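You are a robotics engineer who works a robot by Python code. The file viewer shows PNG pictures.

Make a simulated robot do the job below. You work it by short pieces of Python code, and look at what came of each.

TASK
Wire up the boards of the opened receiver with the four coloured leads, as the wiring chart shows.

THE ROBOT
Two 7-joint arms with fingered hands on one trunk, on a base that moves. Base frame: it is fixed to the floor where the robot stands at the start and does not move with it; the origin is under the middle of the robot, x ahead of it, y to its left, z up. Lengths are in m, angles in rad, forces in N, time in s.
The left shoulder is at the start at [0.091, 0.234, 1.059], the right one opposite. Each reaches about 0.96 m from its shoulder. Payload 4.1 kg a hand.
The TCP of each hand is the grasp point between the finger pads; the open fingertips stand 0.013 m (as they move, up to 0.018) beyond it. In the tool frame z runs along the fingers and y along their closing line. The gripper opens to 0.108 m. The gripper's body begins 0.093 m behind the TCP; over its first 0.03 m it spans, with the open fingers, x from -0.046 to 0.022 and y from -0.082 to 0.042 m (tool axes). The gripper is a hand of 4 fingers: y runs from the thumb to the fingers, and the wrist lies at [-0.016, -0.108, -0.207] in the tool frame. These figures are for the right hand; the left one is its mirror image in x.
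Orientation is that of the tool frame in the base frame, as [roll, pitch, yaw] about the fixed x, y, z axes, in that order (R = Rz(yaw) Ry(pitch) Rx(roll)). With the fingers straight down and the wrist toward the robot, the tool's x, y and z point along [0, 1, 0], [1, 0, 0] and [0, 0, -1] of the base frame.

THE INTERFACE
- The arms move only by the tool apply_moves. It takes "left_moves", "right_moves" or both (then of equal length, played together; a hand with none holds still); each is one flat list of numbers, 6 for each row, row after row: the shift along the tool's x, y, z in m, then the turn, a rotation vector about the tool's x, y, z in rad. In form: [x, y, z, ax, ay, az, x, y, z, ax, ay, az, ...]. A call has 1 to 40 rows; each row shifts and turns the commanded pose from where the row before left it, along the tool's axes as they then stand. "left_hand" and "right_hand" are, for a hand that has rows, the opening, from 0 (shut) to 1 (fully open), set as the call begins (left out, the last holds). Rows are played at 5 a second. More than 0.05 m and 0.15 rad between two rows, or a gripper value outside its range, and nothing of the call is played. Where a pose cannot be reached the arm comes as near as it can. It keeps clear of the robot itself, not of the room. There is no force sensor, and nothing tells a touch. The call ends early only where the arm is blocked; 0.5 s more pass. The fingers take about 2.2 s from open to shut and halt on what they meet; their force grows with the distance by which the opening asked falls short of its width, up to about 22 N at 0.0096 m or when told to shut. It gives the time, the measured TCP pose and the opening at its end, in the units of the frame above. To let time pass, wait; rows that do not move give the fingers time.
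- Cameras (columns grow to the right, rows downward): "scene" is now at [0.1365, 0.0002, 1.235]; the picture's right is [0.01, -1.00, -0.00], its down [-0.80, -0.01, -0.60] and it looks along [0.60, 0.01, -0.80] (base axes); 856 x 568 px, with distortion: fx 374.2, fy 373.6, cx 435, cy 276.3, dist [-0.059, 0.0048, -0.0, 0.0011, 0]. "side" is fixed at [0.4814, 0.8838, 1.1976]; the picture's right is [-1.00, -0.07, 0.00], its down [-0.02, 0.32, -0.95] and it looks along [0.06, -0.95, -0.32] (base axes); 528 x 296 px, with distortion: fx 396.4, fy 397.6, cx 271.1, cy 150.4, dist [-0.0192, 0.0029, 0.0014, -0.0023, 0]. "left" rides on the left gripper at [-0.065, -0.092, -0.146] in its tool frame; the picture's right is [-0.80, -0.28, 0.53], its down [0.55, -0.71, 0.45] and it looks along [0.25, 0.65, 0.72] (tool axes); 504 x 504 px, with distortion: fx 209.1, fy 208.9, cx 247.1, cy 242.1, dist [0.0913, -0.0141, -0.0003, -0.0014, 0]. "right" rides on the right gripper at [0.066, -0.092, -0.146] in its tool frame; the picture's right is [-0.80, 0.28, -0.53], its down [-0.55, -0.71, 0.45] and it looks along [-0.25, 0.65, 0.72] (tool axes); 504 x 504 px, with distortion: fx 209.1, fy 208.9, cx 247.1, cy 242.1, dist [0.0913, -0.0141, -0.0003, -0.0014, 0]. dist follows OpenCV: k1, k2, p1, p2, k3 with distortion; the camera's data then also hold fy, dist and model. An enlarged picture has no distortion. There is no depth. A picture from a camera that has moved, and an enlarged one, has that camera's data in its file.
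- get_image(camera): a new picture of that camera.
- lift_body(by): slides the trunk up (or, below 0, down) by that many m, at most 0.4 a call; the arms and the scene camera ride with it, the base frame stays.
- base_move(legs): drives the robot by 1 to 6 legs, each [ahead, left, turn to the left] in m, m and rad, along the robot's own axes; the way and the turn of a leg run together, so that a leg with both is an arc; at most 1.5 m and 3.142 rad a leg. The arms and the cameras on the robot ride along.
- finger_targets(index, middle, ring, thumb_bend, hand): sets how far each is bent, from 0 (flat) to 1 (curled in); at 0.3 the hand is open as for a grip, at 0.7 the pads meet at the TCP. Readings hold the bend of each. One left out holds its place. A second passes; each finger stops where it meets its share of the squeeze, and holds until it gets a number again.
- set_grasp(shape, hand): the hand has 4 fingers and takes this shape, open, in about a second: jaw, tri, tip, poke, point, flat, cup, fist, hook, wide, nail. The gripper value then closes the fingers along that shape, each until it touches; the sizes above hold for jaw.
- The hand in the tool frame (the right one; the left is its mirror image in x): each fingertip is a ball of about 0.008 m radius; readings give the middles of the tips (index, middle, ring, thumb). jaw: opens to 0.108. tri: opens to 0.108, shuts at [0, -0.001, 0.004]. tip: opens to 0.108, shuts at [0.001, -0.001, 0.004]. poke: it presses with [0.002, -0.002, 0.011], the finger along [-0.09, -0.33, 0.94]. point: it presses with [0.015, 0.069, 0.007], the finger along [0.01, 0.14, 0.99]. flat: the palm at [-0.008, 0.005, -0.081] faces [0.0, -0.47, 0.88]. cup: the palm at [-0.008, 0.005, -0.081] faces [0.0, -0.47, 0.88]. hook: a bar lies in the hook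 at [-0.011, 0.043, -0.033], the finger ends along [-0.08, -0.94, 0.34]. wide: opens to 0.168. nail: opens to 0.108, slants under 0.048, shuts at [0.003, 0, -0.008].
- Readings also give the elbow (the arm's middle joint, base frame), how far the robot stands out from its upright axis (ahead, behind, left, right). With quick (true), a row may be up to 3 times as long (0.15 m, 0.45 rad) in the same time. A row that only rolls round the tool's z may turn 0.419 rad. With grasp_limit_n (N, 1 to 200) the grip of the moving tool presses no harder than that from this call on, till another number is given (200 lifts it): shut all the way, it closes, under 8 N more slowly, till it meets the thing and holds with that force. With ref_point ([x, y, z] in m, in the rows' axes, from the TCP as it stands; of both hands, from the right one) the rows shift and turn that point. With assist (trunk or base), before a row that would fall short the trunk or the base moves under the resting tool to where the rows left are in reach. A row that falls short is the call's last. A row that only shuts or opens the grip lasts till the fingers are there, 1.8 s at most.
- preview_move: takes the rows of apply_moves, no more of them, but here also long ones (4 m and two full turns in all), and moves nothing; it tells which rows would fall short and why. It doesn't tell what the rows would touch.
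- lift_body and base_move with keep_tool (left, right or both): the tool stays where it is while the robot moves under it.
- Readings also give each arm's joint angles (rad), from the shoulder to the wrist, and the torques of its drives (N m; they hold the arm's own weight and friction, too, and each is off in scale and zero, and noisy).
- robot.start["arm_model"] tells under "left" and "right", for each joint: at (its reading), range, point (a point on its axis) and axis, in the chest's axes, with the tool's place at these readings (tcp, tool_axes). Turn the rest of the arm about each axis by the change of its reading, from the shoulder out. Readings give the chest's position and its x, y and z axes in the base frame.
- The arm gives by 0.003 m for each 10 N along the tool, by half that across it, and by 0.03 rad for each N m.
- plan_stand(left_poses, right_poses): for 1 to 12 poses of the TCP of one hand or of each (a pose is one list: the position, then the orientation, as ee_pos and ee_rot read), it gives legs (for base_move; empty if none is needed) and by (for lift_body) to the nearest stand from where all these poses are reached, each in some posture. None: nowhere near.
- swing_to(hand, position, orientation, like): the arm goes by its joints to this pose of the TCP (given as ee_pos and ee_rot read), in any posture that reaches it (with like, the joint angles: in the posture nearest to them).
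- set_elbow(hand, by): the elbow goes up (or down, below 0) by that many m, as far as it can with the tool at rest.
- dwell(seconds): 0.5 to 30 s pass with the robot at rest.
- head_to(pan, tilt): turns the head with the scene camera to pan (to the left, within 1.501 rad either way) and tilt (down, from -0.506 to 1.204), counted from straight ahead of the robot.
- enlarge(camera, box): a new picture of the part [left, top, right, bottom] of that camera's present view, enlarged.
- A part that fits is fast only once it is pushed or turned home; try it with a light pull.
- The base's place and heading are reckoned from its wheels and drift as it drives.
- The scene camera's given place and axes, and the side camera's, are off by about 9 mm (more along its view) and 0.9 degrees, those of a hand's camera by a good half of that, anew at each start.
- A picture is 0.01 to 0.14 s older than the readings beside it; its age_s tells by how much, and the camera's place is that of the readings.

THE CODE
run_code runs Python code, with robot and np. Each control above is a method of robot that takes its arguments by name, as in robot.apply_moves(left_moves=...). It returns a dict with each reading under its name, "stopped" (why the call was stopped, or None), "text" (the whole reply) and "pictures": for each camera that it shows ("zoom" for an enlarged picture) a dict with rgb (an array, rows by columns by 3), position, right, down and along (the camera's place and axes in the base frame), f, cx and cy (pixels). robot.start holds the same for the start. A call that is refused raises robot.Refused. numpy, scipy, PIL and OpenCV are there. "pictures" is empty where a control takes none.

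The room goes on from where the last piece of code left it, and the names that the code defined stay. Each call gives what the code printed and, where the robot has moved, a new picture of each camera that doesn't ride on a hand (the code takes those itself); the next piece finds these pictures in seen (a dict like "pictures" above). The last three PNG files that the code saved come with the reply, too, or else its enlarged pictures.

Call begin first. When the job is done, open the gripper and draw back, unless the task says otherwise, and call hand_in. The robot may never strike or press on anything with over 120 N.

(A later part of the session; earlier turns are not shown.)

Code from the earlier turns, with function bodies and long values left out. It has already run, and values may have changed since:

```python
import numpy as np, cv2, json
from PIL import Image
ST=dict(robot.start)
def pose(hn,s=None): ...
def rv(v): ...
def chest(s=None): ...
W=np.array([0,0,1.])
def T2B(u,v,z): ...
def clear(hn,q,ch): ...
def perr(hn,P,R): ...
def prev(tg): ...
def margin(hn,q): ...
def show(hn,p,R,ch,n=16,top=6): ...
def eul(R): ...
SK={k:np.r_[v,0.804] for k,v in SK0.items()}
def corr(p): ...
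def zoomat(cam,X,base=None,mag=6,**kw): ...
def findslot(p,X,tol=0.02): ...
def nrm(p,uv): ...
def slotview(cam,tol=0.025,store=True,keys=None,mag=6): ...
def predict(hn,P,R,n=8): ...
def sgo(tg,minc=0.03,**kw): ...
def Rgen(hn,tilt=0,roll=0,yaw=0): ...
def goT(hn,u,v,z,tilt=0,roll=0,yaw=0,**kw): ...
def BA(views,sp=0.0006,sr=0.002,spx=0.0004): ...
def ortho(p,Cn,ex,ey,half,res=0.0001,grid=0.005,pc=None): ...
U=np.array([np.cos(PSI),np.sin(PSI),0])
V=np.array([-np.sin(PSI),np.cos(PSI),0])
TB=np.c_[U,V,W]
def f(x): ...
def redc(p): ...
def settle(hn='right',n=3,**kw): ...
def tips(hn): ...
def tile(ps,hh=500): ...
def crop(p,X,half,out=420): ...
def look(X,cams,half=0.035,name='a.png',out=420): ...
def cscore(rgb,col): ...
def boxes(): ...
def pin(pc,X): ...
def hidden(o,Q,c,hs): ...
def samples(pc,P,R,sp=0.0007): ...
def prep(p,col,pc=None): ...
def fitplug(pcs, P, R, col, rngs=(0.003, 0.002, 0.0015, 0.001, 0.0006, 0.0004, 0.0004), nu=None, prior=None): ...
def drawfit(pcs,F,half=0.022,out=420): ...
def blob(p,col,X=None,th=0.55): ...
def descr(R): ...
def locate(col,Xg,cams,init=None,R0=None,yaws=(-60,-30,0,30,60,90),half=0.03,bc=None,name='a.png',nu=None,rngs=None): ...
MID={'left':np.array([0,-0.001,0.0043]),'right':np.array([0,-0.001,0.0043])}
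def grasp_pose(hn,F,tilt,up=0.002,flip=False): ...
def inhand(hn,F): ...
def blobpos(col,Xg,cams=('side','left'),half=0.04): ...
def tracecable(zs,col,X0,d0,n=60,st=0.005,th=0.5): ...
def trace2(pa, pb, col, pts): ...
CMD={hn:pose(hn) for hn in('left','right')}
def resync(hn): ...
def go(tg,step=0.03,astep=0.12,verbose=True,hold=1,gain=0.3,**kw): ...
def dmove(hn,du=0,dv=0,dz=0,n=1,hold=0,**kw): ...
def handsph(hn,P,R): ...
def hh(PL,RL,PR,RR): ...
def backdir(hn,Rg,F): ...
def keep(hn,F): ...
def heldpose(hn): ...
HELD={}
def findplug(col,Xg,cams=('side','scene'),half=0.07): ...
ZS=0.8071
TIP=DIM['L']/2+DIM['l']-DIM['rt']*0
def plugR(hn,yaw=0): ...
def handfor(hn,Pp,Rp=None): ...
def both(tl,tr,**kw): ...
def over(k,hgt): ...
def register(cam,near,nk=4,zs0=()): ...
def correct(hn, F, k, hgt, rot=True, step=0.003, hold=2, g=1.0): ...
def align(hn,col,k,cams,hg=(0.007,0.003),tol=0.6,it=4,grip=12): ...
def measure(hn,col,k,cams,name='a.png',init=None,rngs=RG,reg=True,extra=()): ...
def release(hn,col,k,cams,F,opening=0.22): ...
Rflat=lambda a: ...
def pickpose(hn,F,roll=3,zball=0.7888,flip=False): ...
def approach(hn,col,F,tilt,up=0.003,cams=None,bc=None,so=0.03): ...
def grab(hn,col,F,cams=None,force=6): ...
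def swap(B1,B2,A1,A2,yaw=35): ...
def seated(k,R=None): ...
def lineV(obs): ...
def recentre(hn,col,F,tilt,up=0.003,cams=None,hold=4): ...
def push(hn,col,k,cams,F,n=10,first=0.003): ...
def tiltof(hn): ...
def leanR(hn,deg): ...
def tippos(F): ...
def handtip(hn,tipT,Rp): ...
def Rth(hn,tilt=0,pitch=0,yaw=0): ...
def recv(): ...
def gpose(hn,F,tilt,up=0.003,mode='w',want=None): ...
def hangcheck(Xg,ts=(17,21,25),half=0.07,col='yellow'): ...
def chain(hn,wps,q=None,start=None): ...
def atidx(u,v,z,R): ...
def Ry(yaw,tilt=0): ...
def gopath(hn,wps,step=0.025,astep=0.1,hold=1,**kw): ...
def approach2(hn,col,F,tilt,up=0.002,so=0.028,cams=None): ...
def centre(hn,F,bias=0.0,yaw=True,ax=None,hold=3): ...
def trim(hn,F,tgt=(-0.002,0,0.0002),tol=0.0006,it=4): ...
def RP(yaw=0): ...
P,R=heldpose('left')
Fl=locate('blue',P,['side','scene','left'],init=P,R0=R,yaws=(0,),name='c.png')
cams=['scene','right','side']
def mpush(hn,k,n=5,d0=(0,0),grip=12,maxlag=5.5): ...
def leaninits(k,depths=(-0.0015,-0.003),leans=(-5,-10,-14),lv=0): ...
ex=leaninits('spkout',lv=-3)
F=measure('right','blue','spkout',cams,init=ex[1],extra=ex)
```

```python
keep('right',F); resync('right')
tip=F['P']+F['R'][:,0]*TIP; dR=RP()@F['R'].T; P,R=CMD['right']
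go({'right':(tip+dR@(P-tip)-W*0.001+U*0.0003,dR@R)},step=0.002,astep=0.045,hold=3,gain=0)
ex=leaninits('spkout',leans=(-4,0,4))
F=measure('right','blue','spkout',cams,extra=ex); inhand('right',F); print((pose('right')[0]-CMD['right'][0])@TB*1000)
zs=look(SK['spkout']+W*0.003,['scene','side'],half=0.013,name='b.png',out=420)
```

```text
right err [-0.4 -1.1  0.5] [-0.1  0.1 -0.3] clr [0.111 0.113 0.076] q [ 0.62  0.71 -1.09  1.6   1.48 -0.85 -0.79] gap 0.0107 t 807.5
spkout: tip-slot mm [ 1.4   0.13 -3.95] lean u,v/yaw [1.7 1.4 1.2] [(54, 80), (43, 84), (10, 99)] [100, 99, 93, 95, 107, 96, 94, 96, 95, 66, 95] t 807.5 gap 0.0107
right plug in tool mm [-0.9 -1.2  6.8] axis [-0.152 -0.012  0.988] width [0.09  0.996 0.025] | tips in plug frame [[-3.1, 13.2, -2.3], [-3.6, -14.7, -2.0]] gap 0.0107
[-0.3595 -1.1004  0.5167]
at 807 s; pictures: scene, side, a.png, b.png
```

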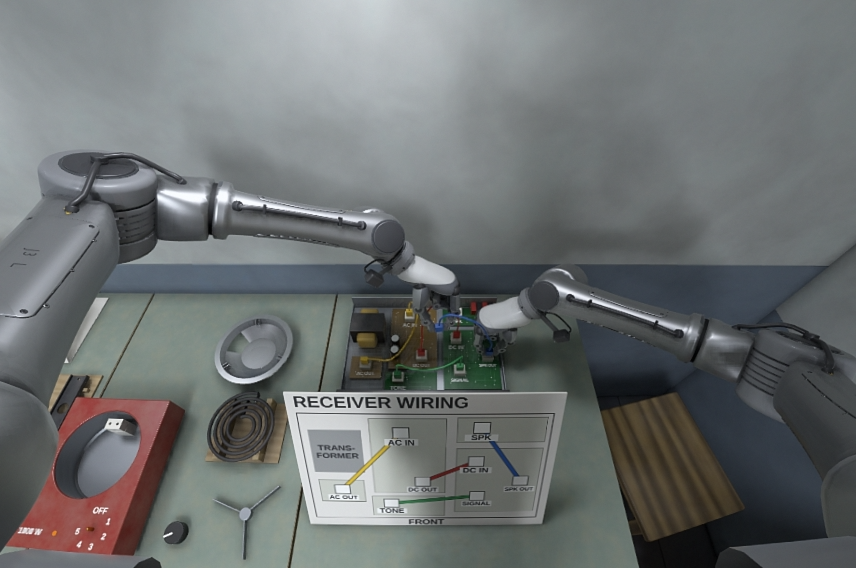

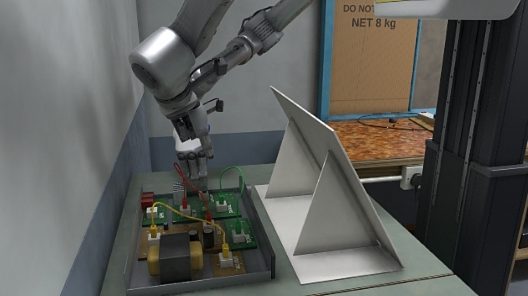

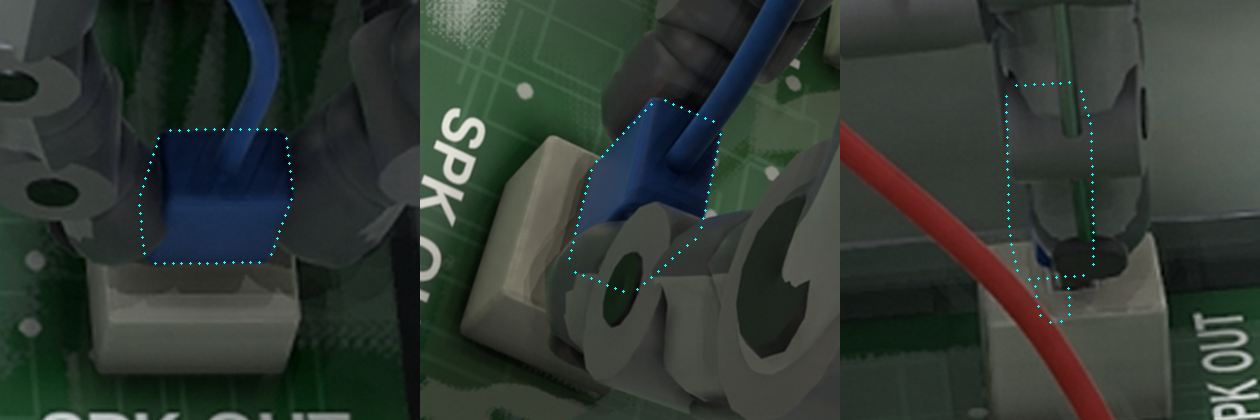

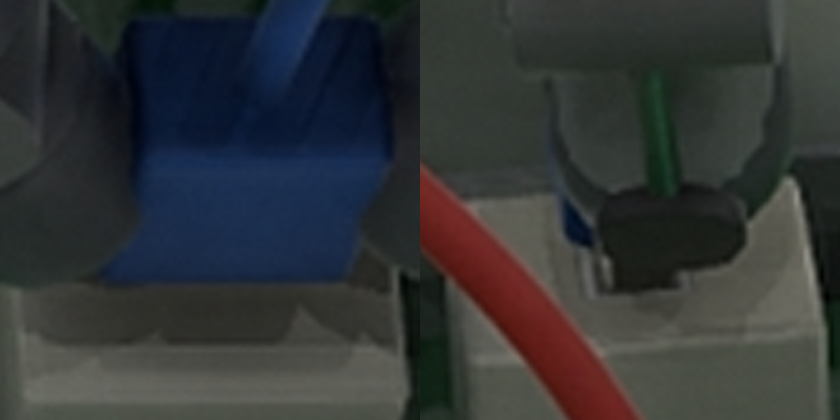

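```python
def mpush(hn,k,n=5,grip=12,maxlag=6,depth=8,off=(0,0)):
    settle(hn,1,**{hn+'_hand':0,'grasp_limit_n':grip})
    tq0=np.array(ST[hn+'_joint torques']); ims=[]; p0=pose(hn)[0]; mv=np.zeros(3)
    for i in range(n):
        e=-(mv[:2]-np.array(off))*0.0007; e=np.clip(e,-0.0012,0.0012)
        dmove(hn,e[0]-0.0002,e[1],-0.002,n=1,hold=2)
        lag=(pose(hn)[0]-CMD[hn][0])@TB*1000; mv=(pose(hn)[0]-p0)@TB*1000
        zs=look(SK[k]+W*0.006,['scene','side'],half=0.02,name='b.png',out=330); ims.append(np.array(Image.open('b.png')))
        print('moved',mv.round(1),'lag',lag.round(1),'dq',(np.array(ST[hn+'_joint torques'])-tq0).round(1)[:5],ST[hn+'_finger_gap'])
        if lag[2]>maxlag or mv[2]<-depth: break
    Image.fromarray(np.hstack([np.vstack([im[:,:330],im[:,330:]]) for im in ims])).save('b.png')
mpush('right','spkout',n=6,depth=6.5,off=(0.3,0.5))
F=measure('right','blue','spkout',cams,init=seated('spkout'),extra=leaninits('spkout',depths=(-0.003,-0.005),leans=(-6,0))); inhand('right',F)
```

```text
moved [-2.  -1.  -1.6] lag [-2.3 -2.4  0.9] dq [-1.6 -0.4 -1.1 -0.5 -0.1] 0.0108
moved [ 0.1 -0.6 -5.5] lag [-1.2 -3.  -1. ] dq [ 0.1 -1.4  0.   0.6  0.4] 0.0108
moved [-1.   0.8 -5. ] lag [-2.3 -2.4  1.5] dq [-0.9 -1.9 -1.  -0.2  0. ] 0.0107
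moved [ 0.5 -0.5 -6.5] lag [-1.5 -3.4  2. ] dq [-1.7 -2.2 -1.4 -1.2 -0.2] 0.0104
moved [ 0.6  0.9 -8.6] lag [-1.1 -2.8  1.9] dq [-2.2 -2.5 -1.4 -1.1 -0.1] 0.0102
spkout: tip-slot mm [ 0.24  1.38 -8.1 ] lean u,v/yaw [-1.7  2.1 -2.5] [(56, 82), (42, 87), (6, 100)] [97, 68, 101, 97, 98, 100, 98, 101, 104] t 813.7 gap 0.0102
right plug in tool mm [ 0.4 -0.9  2.5] axis [-0.093 -0.002  0.996] width [0.028 1.    0.004] | tips in plug frame [[1.4, 11.1, -0.6], [0.7, -15.1, -0.4]] gap 0.0102
at 814 s; pictures: scene, side, b.png, a.png
```

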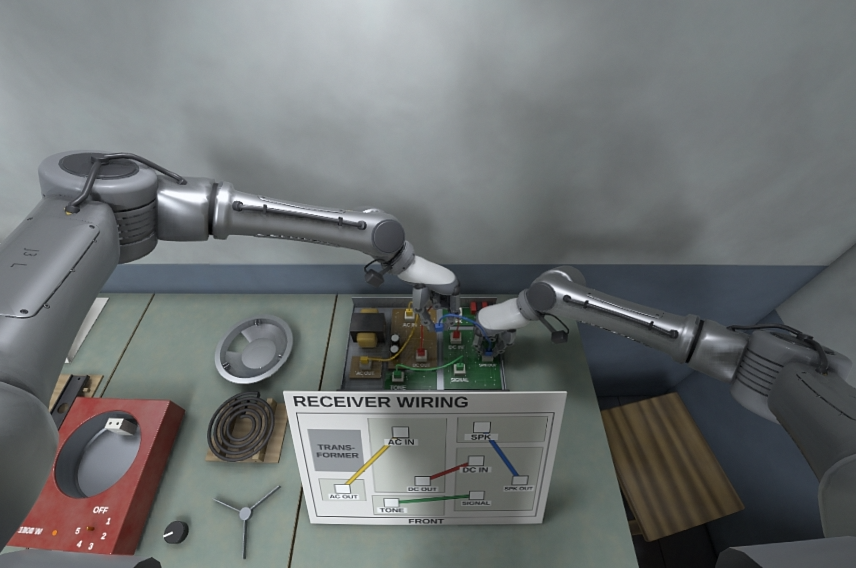

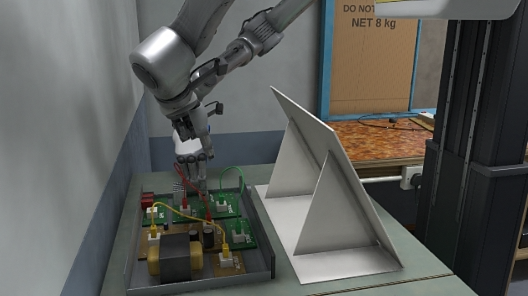

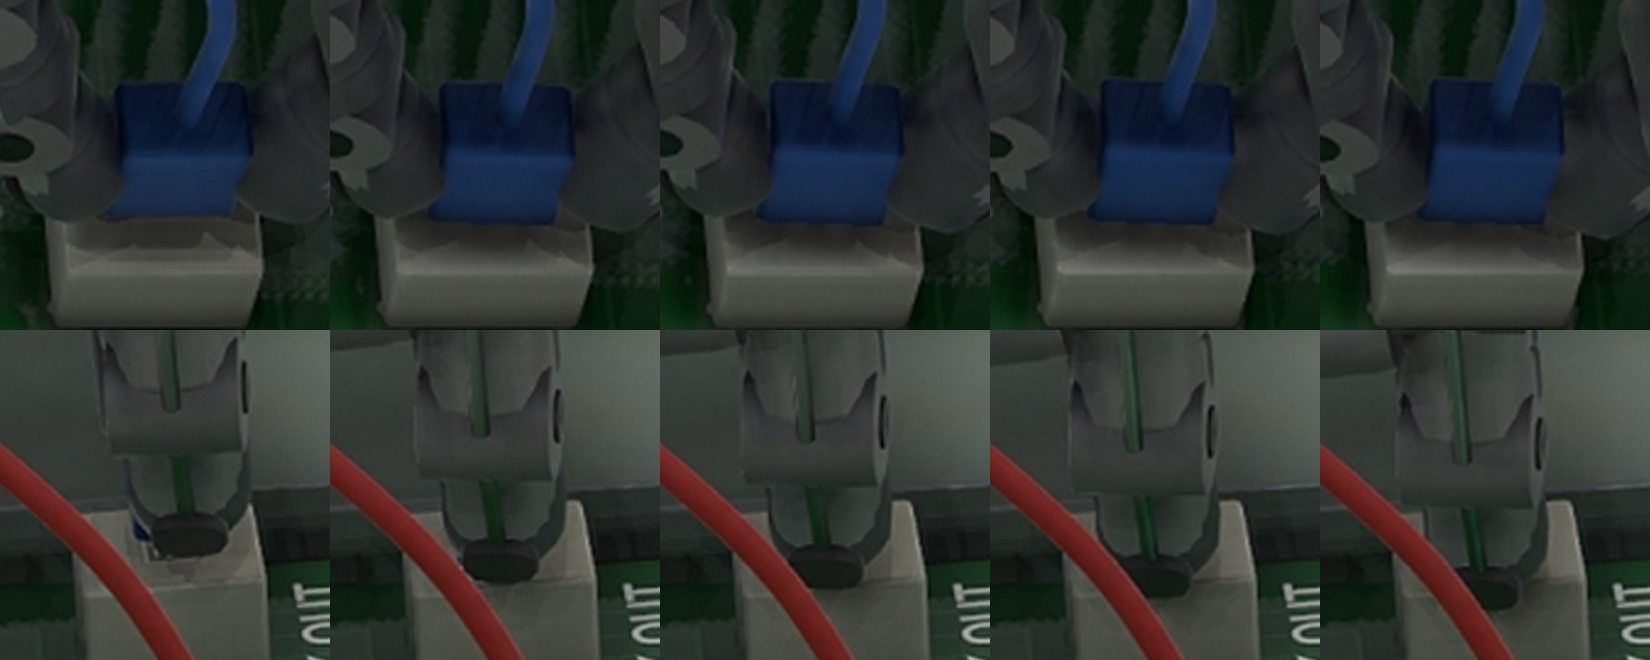

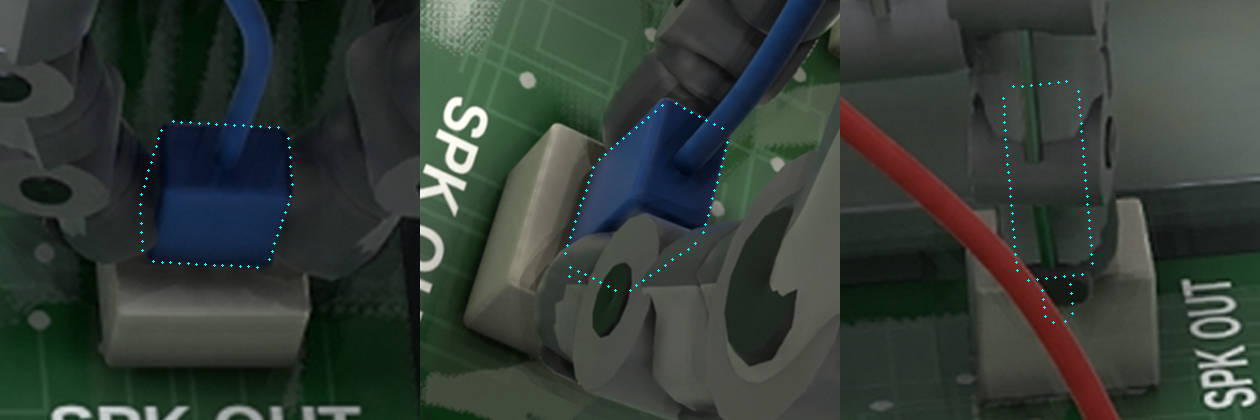

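```python
lag=(pose('right')[0]-CMD['right'][0])@TB
dmove('right',lag[0]*0.7,lag[1]*0.7,lag[2],n=1,hold=0,right_hand=0,grasp_limit_n=2)
settle('right',2,right_hand=0.24,grasp_limit_n=200)
Ps=seated('spkout')[0]; Rg=Rgen('right',-8)
r=sgo({'right':(Ps+W*0.0035-Rg@MID['right'],Rg)},step=0.004,astep=0.05,hold=3)
Fa=measure('right','blue','spkout',cams,init=(Ps,RP())); inhand('right',Fa)
P,R=heldpose('left'); Fl=locate('blue',P,['side','scene','left'],init=P,R0=R,yaws=(0,),name='c.png'); inhand('left',Fl)
```

```text
right err [-1.3 -1.9 -2.6] [-0.1 -0.  -0.3] clr [0.083 0.154 0.076] q [ 0.52  0.75 -1.12  1.76  1.09 -0.72 -0.7 ] gap 0.0264 t 818.3
spkout: tip-slot mm [ 0.07  0.02 -5.48] lean u,v/yaw [ 0.4  0.4 -2.1] [(59, 82), (70, 92), (24, 101)] [143, 143, 150, 153, 139] t 818.3 gap 0.0264
right plug in tool mm [-1.2  0.8  4.5] axis [0.133 0.01  0.991] width [-0.032  0.999 -0.005] | tips in plug frame [[0.1, 19.9, -2.2], [-1.5, -23.3, 0.2]] gap 0.0264
blue [ 0.6728 -0.0662  0.9445] axis [ 0.007 -0.023 -1.   ] width [-0.056  0.998 -0.023] yaw 3.2 ['side', 'scene', 'left'] [(16, 100), (61, 81), (39, 80)] sh [[0.1, 0.0, -0.0], [-0.3, -0.0, -0.3], [0.2, 0.0, 0.3]]
left plug in tool mm [-0.8 -0.7  4.4] axis [0.356 0.012 0.934] width [ 0.069 -0.998 -0.014] | tips in plug frame [[-0.2, -13.6, 1.4], [-1.3, 14.4, -0.2]] gap 0.0149
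at 818 s; pictures: scene, side, a.png, c.png
```

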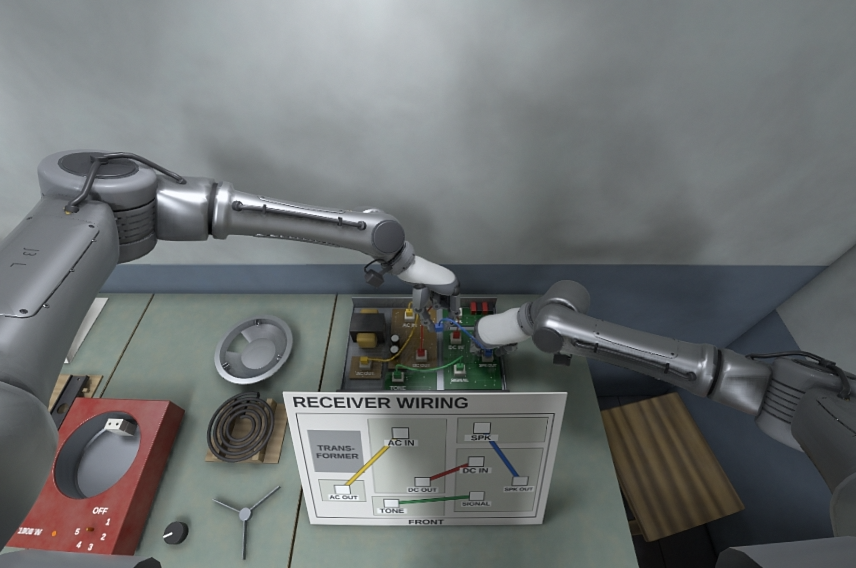

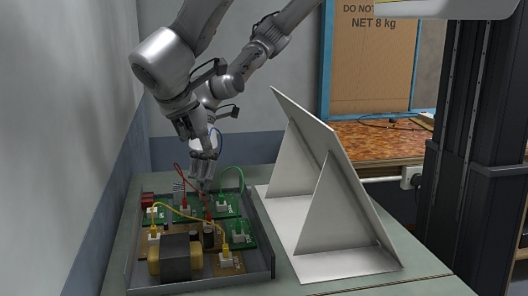

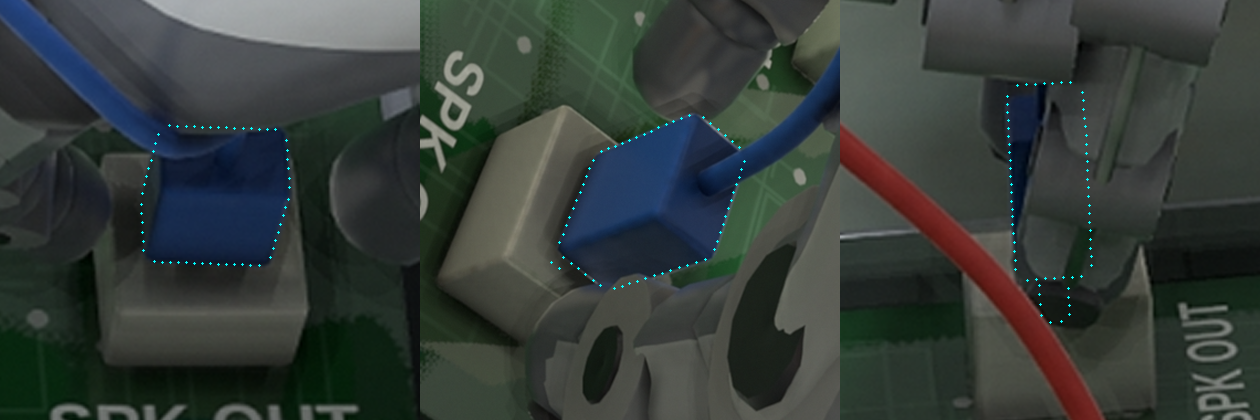

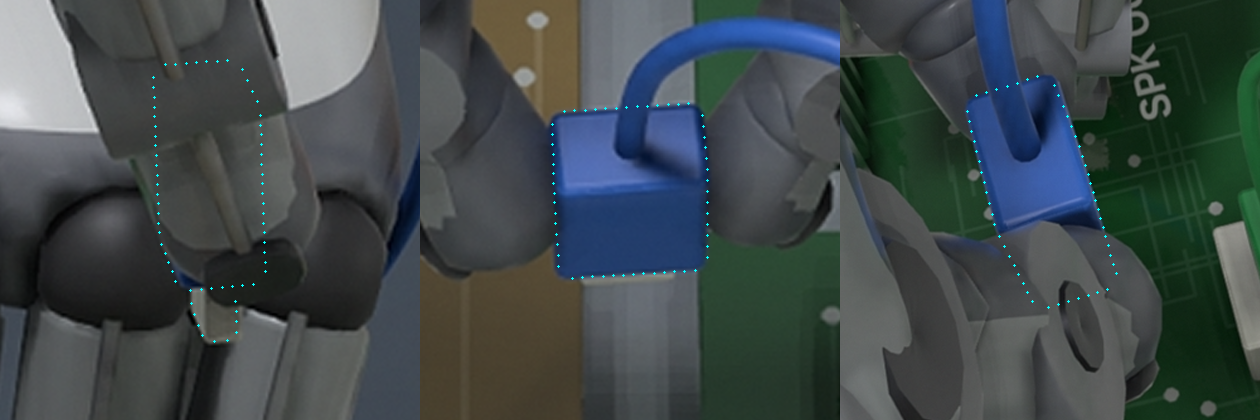

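```python
Fs=dict(P=Ps+U*0.0002,R=Fa['R'])
trim('right',Fs,tgt=(-0.003,0,-0.0005),tol=0.0006,it=4)
settle('right',1,right_hand=0,grasp_limit_n=12); settle('right',2)
F=measure('right','blue','spkout',cams,init=(Fs['P'],Fs['R'])); inhand('right',F); inhand('right',Fs)
```

```text
off [-1.6 -1.8 -1.2]
  off [-2.3 -1.2  0. ]
spkout: tip-slot mm [-0.04  0.36 -6.7 ] lean u,v/yaw [-0.7  0.  -2.9] [(43, 82), (37, 92), (23, 101)] [103, 102, 103, 88, 103] t 821.0 gap 0.0094
right plug in tool mm [-0.   0.5  6.2] axis [0.152 0.003 0.988] width [-0.046  0.999  0.004] | tips in plug frame [[-1.0, 12.7, -2.1], [-2.7, -14.7, 0.2]] gap 0.0094
right plug in tool mm [-0.1  0.1  5.9] axis [0.133 0.01  0.991] width [-0.032  0.999 -0.005] | tips in plug frame [[-0.6, 13.1, -1.9], [-2.5, -14.3, -0.0]] gap 0.0094
at 821 s; pictures: scene, side, a.png
```

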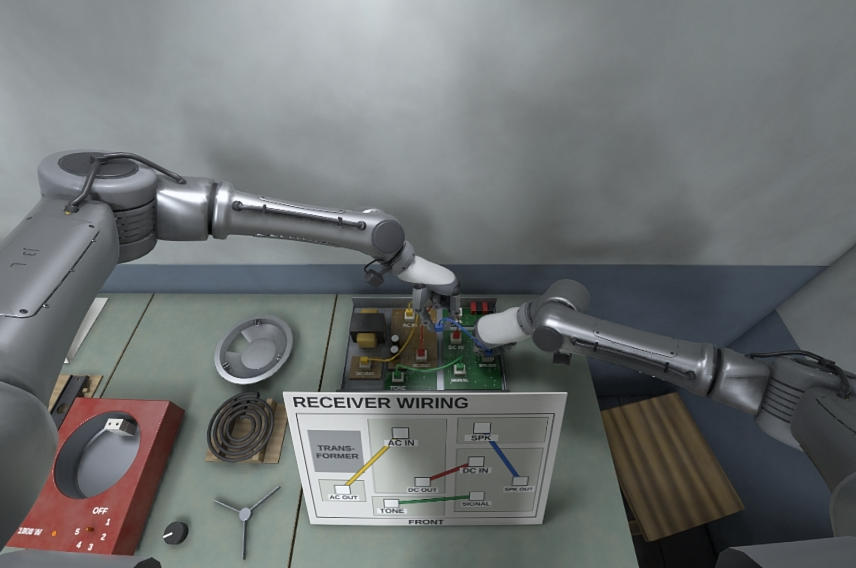

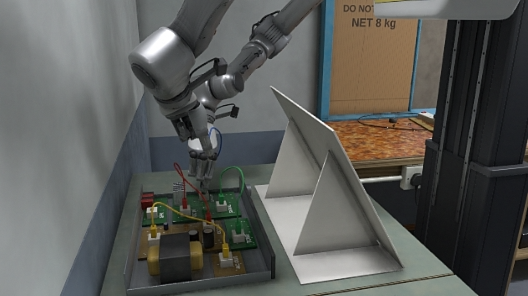

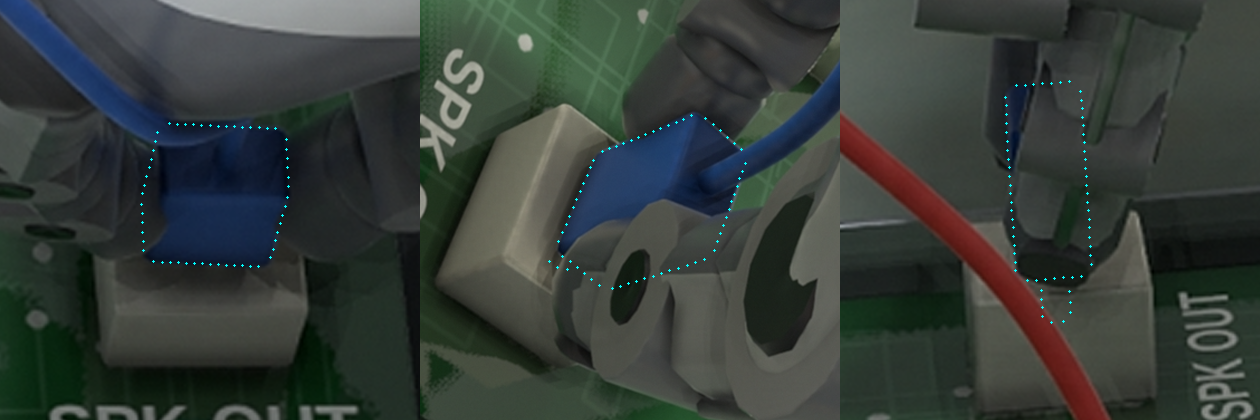

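```python
keep('right',F); tq0=np.array(ST['right_joint torques']); p0=pose('right')[0]
for i in range(7):
    mv=(pose('right')[0]-p0)@TB; dmove('right',-0.5*mv[0] if i else 0,0,0.002,n=1,hold=1)
    lag=(pose('right')[0]-CMD['right'][0])@TB*1000; mv=(pose('right')[0]-p0)@TB*1000
    print('moved',mv.round(1),'lag',lag.round(1),'dq',(np.array(ST['right_joint torques'])-tq0).round(1)[:5],ST['right_finger_gap'])
    if lag[2]<-6 or mv[2]>6: break
if lag[2]>-6:
    dmove('right',0,0,0.012,n=2,hold=2,right_hand=0,grasp_limit_n=6)
F=measure('right','blue','spkout',cams); inhand('right',F); print(recv())
```

```text
moved [-0.4  0.   0.2] lag [-0.7 -1.8 -4. ] dq [-0.6  0.2 -0.1  0.4  0.1] 0.0101
moved [-0.5 -0.4  3.8] lag [-1.  -2.1 -2.4] dq [ 3.5 -0.4  2.6  2.5 -0.1] 0.0096
moved [ 1.2 -0.1  3.7] lag [ 0.5 -1.9 -4.5] dq [ 3.6 -0.1  2.7  1.9 -0.3] 0.0096
moved [-0.4 -0.6 10.2] lag [-0.6 -2.4  0. ] dq [-0.3 -0.9 -0.   0.5  0. ] 0.0109
spkout: tip-slot mm [ 0.45 -2.01 12.98] lean u,v/yaw [ 1.5 -0.4 -0.3] [(49, 81), (43, 91), (40, 101)] [131, 132, 131] t 826.4 gap 0.0108
right plug in tool mm [ 0.6 -0.9  6.5] axis [ 0.113 -0.005  0.994] width [0.001 1.    0.005] | tips in plug frame [[-1.9, 12.8, -0.1], [-4.0, -14.0, -0.1]] gap 0.0108
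None
at 826 s; pictures: scene, side, a.png
```

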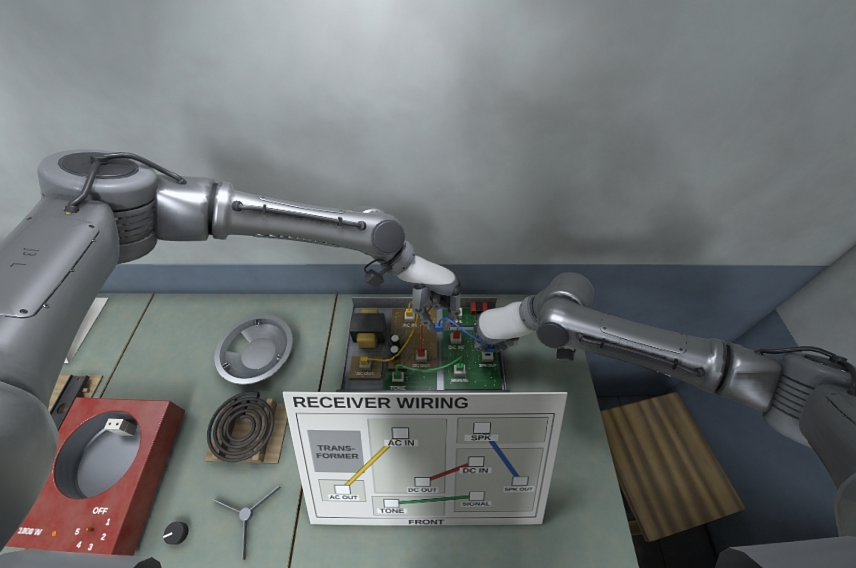

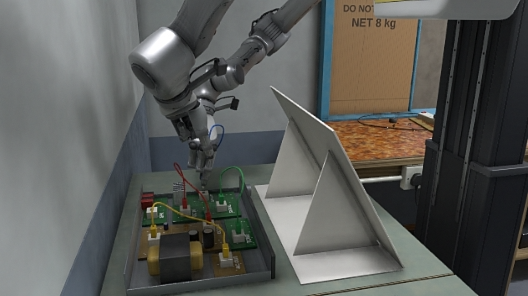

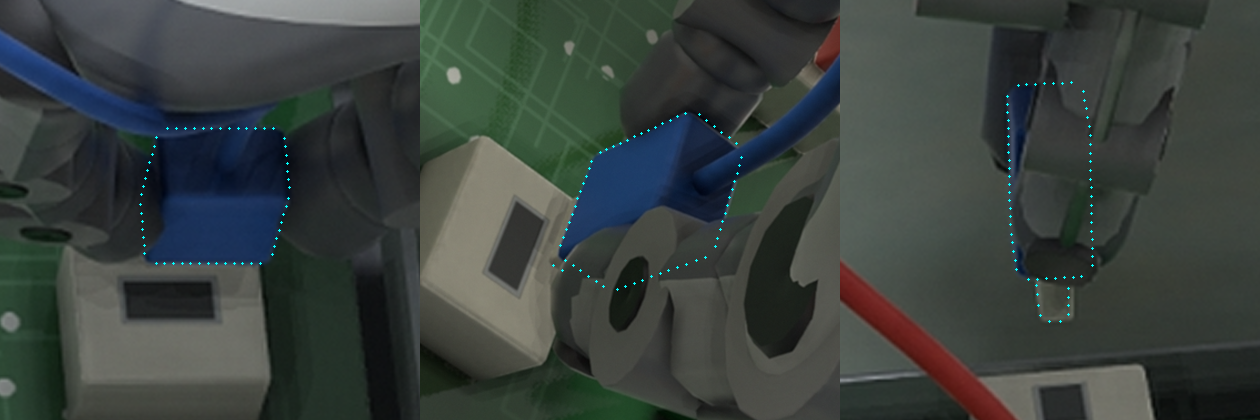

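```python
keep('right',F)
steps=[(handfor('left',T2B(0.675,-0.065,0.945),RP(5)),handfor('right',T2B(0.70,-0.185,0.875),RP(0))),
       (handfor('left',T2B(0.69,-0.055,0.947),RP(5)),handfor('right',T2B(0.795,-0.175,0.872),RP(0))),
       (handfor('left',T2B(0.695,-0.045,0.947),RP(5)),handfor('right',over('spk',0.032),RP(0))),
       (handfor('left',T2B(0.697,-0.045,0.945),RP(5)),handfor('right',over('spk',0.016),RP(0)))]
chain('right',[s[1] for s in steps]); print([hh(*a,*b)[0] for a,b in steps], hh(*steps[-1][0],*handfor('right',over('spk',-0.007),RP(0))))
for i,(tl,tr) in enumerate(steps):
    r=both(tl,tr,step=0.016,astep=0.09,hold=2 if i==3 else 0,verbose=i==3,minc=0.012)
    if not r: break
if r:
    F=measure('right','blue','spk',['scene','right','side']); inhand('right',F)
    zs=look(SK['spk']+W*0.008,['scene','side','left'],half=0.025,name='b.png',out=420)
```

```text
[ 0.7   -0.184  0.882] True [0.088 0.13  0.098] m 0.69 [ 0.61  0.81 -1.08  1.82  1.22 -0.8  -0.69] elb [ 0.46 -0.53  1.18] wr [ 0.69 -0.29  1.09]
[ 0.795 -0.174  0.879] True [0.104 0.035 0.128] m 0.73 [ 0.77  0.66 -1.06  1.46  1.45 -0.85 -0.93] elb [ 0.52 -0.47  1.19] wr [ 0.79 -0.28  1.09]
[ 0.797 -0.113  0.863] True [0.115 0.033 0.112] m 0.94 [ 0.8   0.53 -1.1   1.38  1.37 -0.81 -0.86] elb [ 0.53 -0.43  1.18] wr [ 0.79 -0.22  1.07]
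[ 0.797 -0.113  0.847] True [0.106 0.033 0.096] m 0.91 [ 0.79  0.51 -1.11  1.33  1.38 -0.8  -0.9 ] elb [ 0.53 -0.42  1.17] wr [ 0.79 -0.22  1.05]
[np.float64(0.043), np.float64(0.057), np.float64(0.029), np.float64(0.035)] (np.float64(0.049), np.int64(6), np.int64(15))
hand gap 0.043
hand gap 0.044
hand gap 0.029
hand gap 0.031
left err [ 0.3  0.6 -1. ] [-0.1  0.1  0.2] clr [0.149 0.057 0.194] q [ 1.21  0.65 -1.57  1.59  2.03 -0.68 -0.55] gap 0.0149 t 832.7
right err [-0.1 -0.1 -1.1] [-0.3  0.1  0. ] clr [0.106 0.035 0.098] q [ 0.78  0.52 -1.11  1.35  1.36 -0.79 -0.88] gap 0.0115 t 832.7
spk: tip-slot mm [ 0.85 -0.06 14.36] lean u,v/yaw [2.5 0.4 0. ] [(69, 95), (45, 89), (9, 102)] [121, 119, 123] t 832.7 gap 0.0115
right plug in tool mm [ 0.4 -1.   7.1] axis [0.068 0.008 0.998] width [-0.001  1.    -0.008] | tips in plug frame [[-2.8, 14.6, -1.1], [-4.7, -13.9, -0.1]] gap 0.0115
at 833 s; pictures: scene, side, a.png, b.png
```

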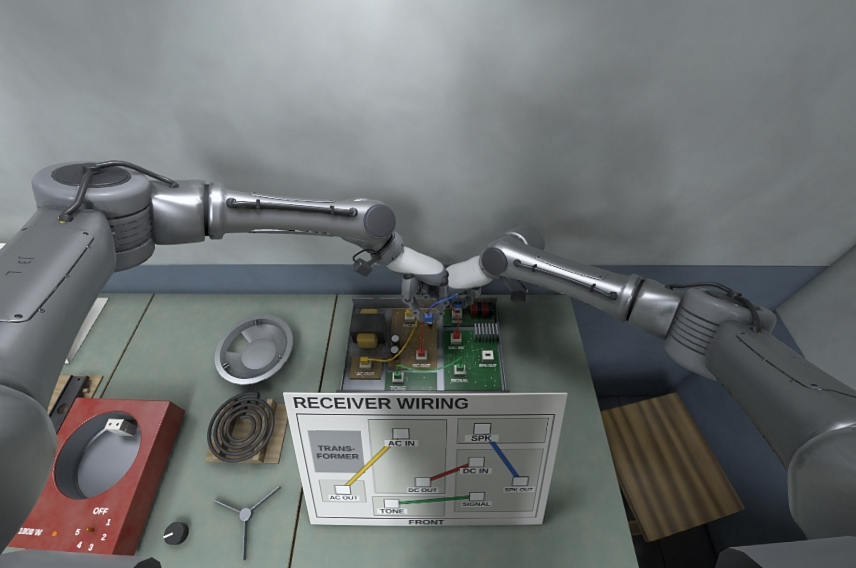

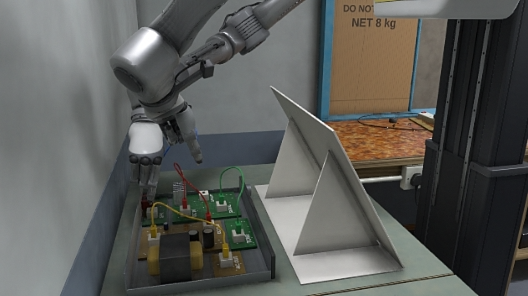

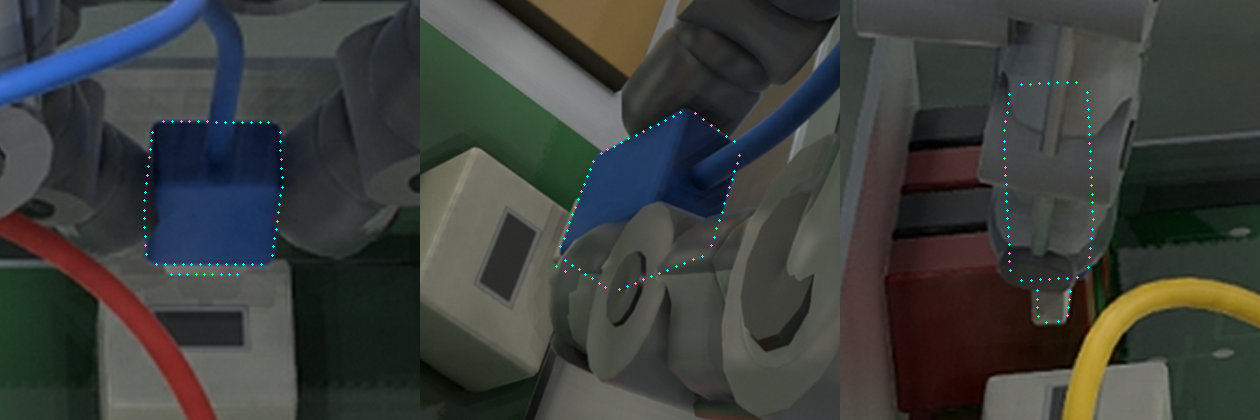

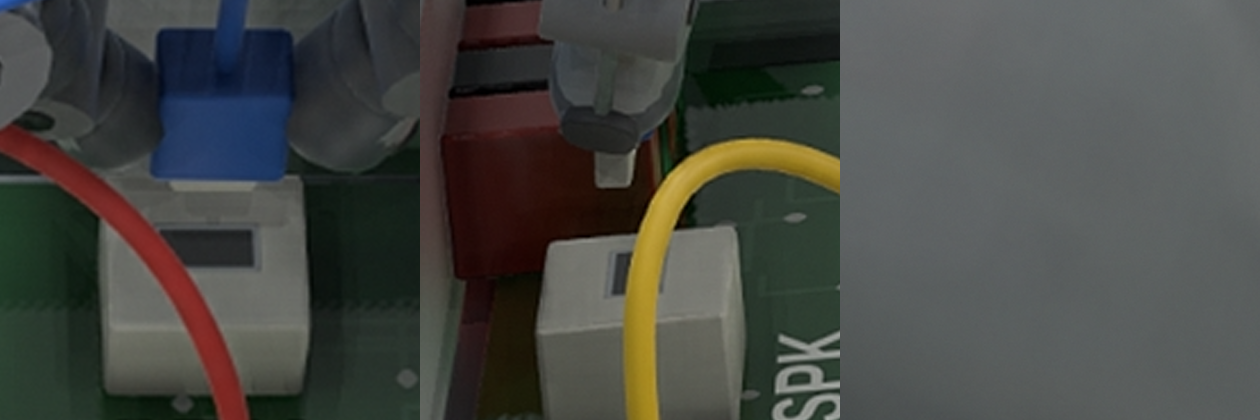

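```python
keep('right',F); H0=HELD['right']
correct('right',F,'spk',0.007,rot=True,step=0.004)
F=measure('right','blue','spk',cams,name='c.png'); inhand('right',F)
correct('right',F,'spk',0.003,rot=False,step=0.003,hold=3)
F=measure('right','blue','spk',cams); inhand('right',F)
def slotshow(k,name='b.png',half=0.013,out=520):
    zs=look(SK[k]+W*0.003,['scene','side'],half=half,name=None); ims=[]
    for c,z in zs.items():
        ims.append(crop(z,SK[k]+W*0.003,half,out))
    Image.fromarray(np.hstack(ims)).save(name)
slotshow('spk'); print(clear('right',ST['right_joint angles'],chest()),(pose('right')[0]-CMD['right'][0])@TB*1000)
```

```text
spk: tip-slot mm [0.32 1.23 6.29] lean u,v/yaw [ 1.4 -1.4 -0.4] [(79, 98), (40, 91), (11, 100)] [130, 127, 130] t 834.0 gap 0.0124
right plug in tool mm [0.3 0.9 7.7] axis [ 0.045 -0.017  0.999] width [-0.007  1.     0.018] | tips in plug frame [[-3.8, 12.6, -1.2], [-4.9, -15.9, 0.0]] gap 0.0124
spk: tip-slot mm [ 1.36 -0.66  3.61] lean u,v/yaw [ 2.5 -1.4 -0.6] [(72, 97), (41, 90), (10, 100)] [123, 120, 120] t 835.5 gap 0.0121
right plug in tool mm [-1.6  0.   8.2] axis [ 0.026 -0.017  1.   ] width [-0.011  1.     0.018] | tips in plug frame [[-4.3, 13.5, -3.1], [-5.4, -15.0, -1.8]] gap 0.0121
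(np.float64(0.10195171376667823), np.float64(0.03104169277944739), np.float64(0.08691237013693509)) [-1.2269 -0.0387  0.1333]
at 836 s; pictures: scene, side, c.png, a.png, b.png
```

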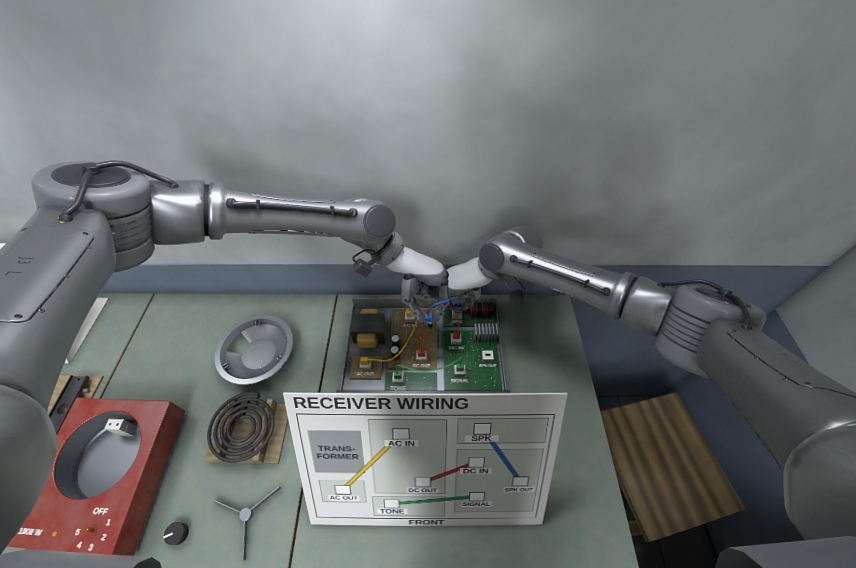

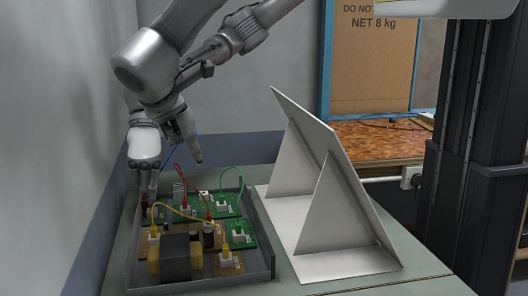

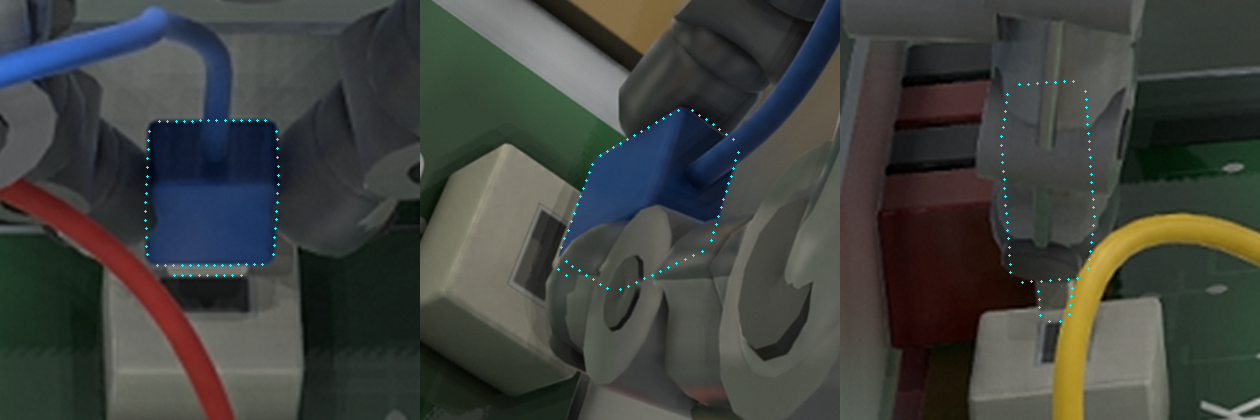

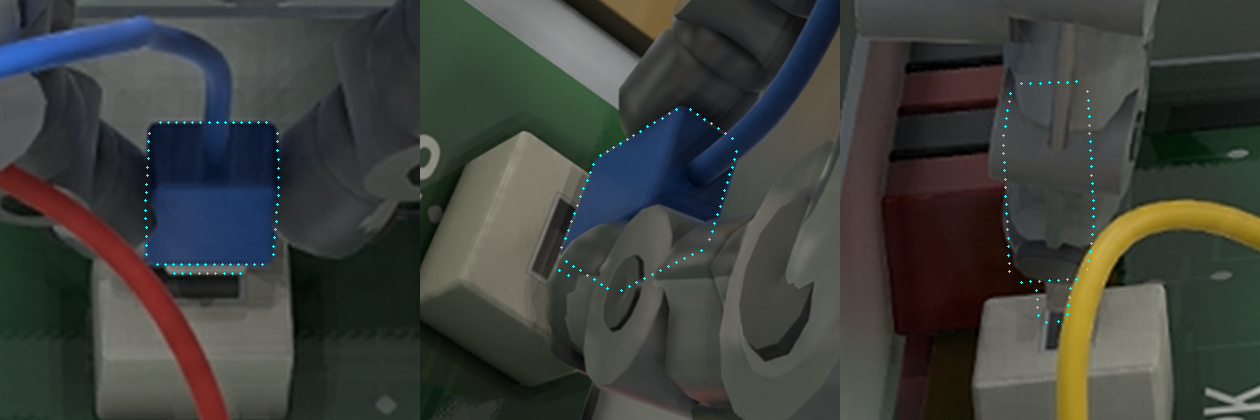

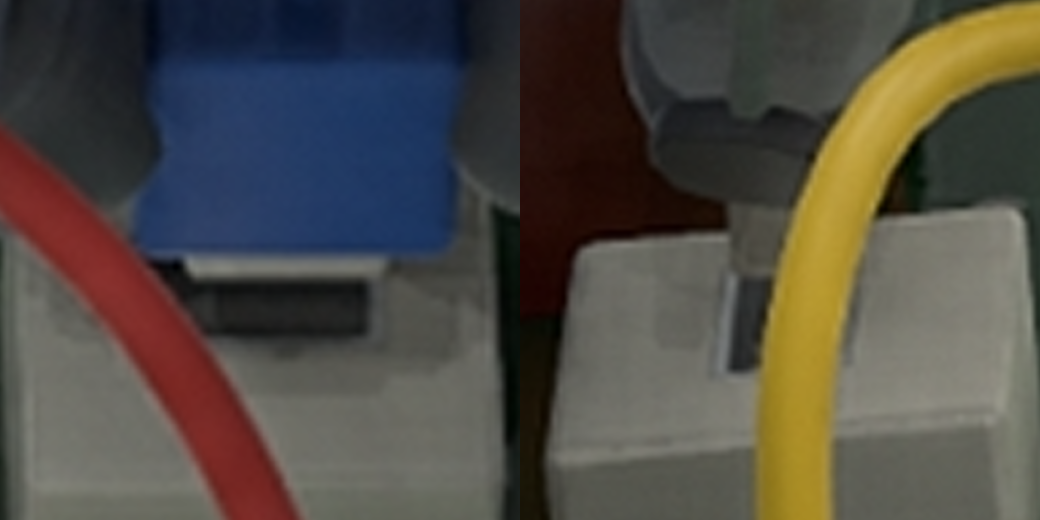

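```python
tl=handfor('left',T2B(0.704,-0.05,0.94),RP(5)); print(hh(*tl,*pose('right')))
sgo({'left':tl},step=0.006,hold=0,verbose=False)
p0=pose('right')[0]
dmove('right',-0.0002,0.001,-0.003,n=2,hold=3); print((pose('right')[0]-p0)@TB*1000,(pose('right')[0]-CMD['right'][0])@TB*1000)
F=measure('right','blue','spk',cams,init=(F['P']+pose('right')[0]-p0+W*0.001-U*0.001,F['R'])); inhand('right',F); slotshow('spk')
```

```text
(np.float64(0.032), np.int64(6), np.int64(15))
[-0.0811  2.4338 -4.1   ] [-1.0422  1.2699 -1.0667]
spk: tip-slot mm [1.12 0.29 0.55] lean u,v/yaw [ 1.1 -2.1 -1.4] [(75, 97), (37, 91), (10, 101)] [118, 117, 122, 119, 122] t 837.9 gap 0.0119
right plug in tool mm [-1.8 -1.2  7.1] axis [ 0.05  -0.029  0.998] width [-0.023  0.999  0.03 ] | tips in plug frame [[-3.3, 14.6, -3.6], [-4.1, -13.9, -1.9]] gap 0.0119
at 838 s; pictures: scene, side, a.png, b.png
```

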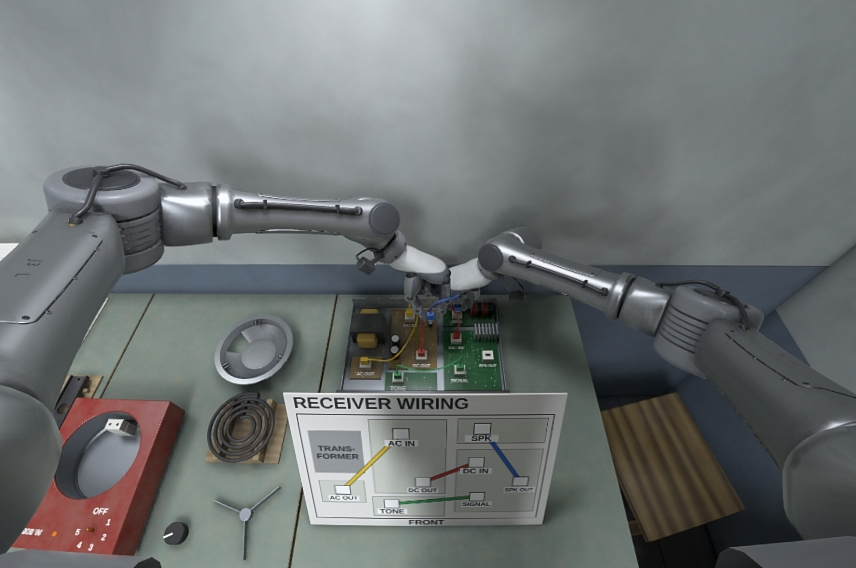

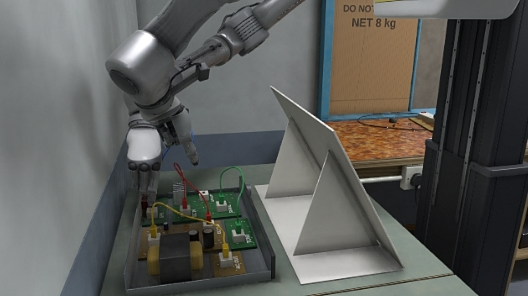

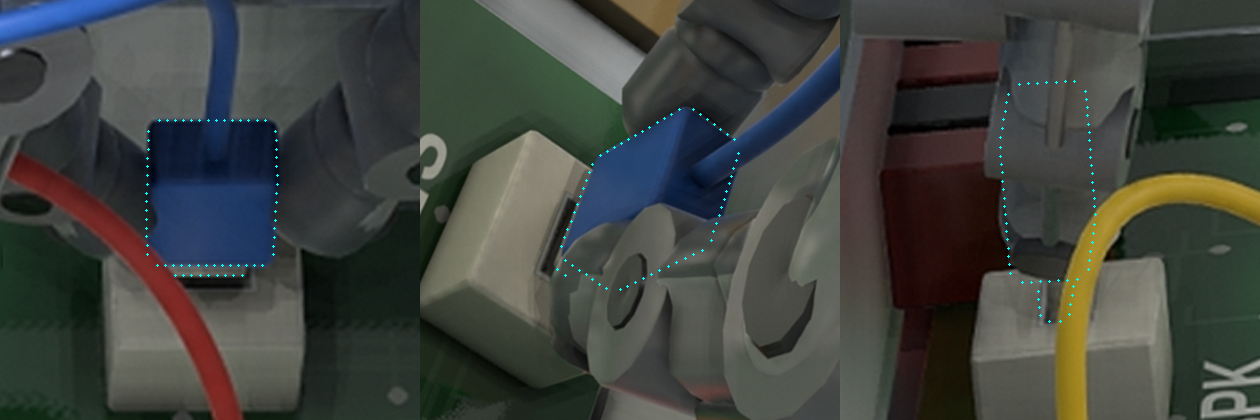

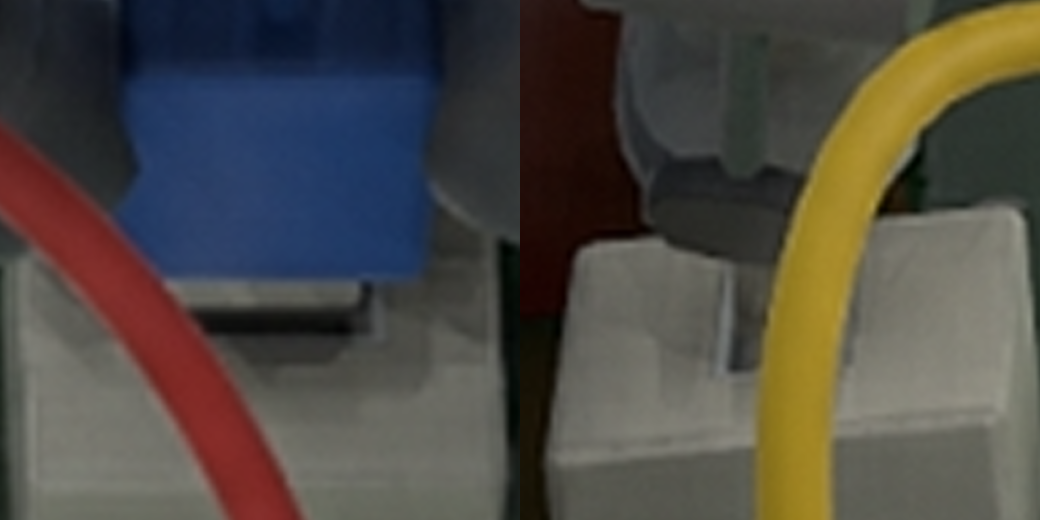

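```python
mpush('right','spk',n=7,depth=8.3,off=(-0.4,0),maxlag=5.5)
F=measure('right','blue','spk',cams,init=seated('spk'),extra=leaninits('spk',depths=(-0.002,-0.005),leans=(-6,0,6))); inhand('right',F)
```

```text
moved [-0.6 -1.2 -1. ] lag [-1.2 -0.  -0.1] dq [-0.8  0.1 -1.   0.1  0.1] 0.0108
moved [ 1.1 -1.2 -2.1] lag [ 0.6 -0.8  0.8] dq [-1.5 -0.5 -1.5 -0.4  0.1] 0.0105
moved [-2.2  0.1 -3.9] lag [-1.4 -0.3  1. ] dq [-2.6 -1.1 -2.  -0.7  0.2] 0.0119
moved [-0.8  1.5 -4.3] lag [-1.1  1.1  2.6] dq [-3.2 -0.6 -2.2 -1.2 -0.1] 0.0119
moved [ 0.7 -0.8 -5. ] lag [ 0.3 -0.2  3.9] dq [-3.7 -0.1 -2.4 -2.1 -0.2] 0.0119
moved [-0.6  0.5 -5.5] lag [0.  0.6 5.4] dq [-5.4 -0.8 -3.6 -2.   0. ] 0.0118
moved [ 0.3 -0.5 -8.2] lag [ 1.  -0.1  4.7] dq [-6.2 -1.5 -3.7 -2.5  0.1] 0.0115
spk: tip-slot mm [ 1.04  0.65 -5.54] lean u,v/yaw [ 4.3 -3.7  0.8] [(52, 82), (39, 92), (12, 101)] [103, 34, 67, 102, 70, 103, 103, 102, 102, 82, 103] t 851.2 gap 0.0115
right plug in tool mm [-0.7  0.2  5. ] axis [-0.004 -0.057  0.998] width [0.018 0.998 0.057] | tips in plug frame [[-1.6, 11.9, -1.9], [-0.8, -13.7, -0.8]] gap 0.0115
at 866 s; pictures: scene, side, a.png
```

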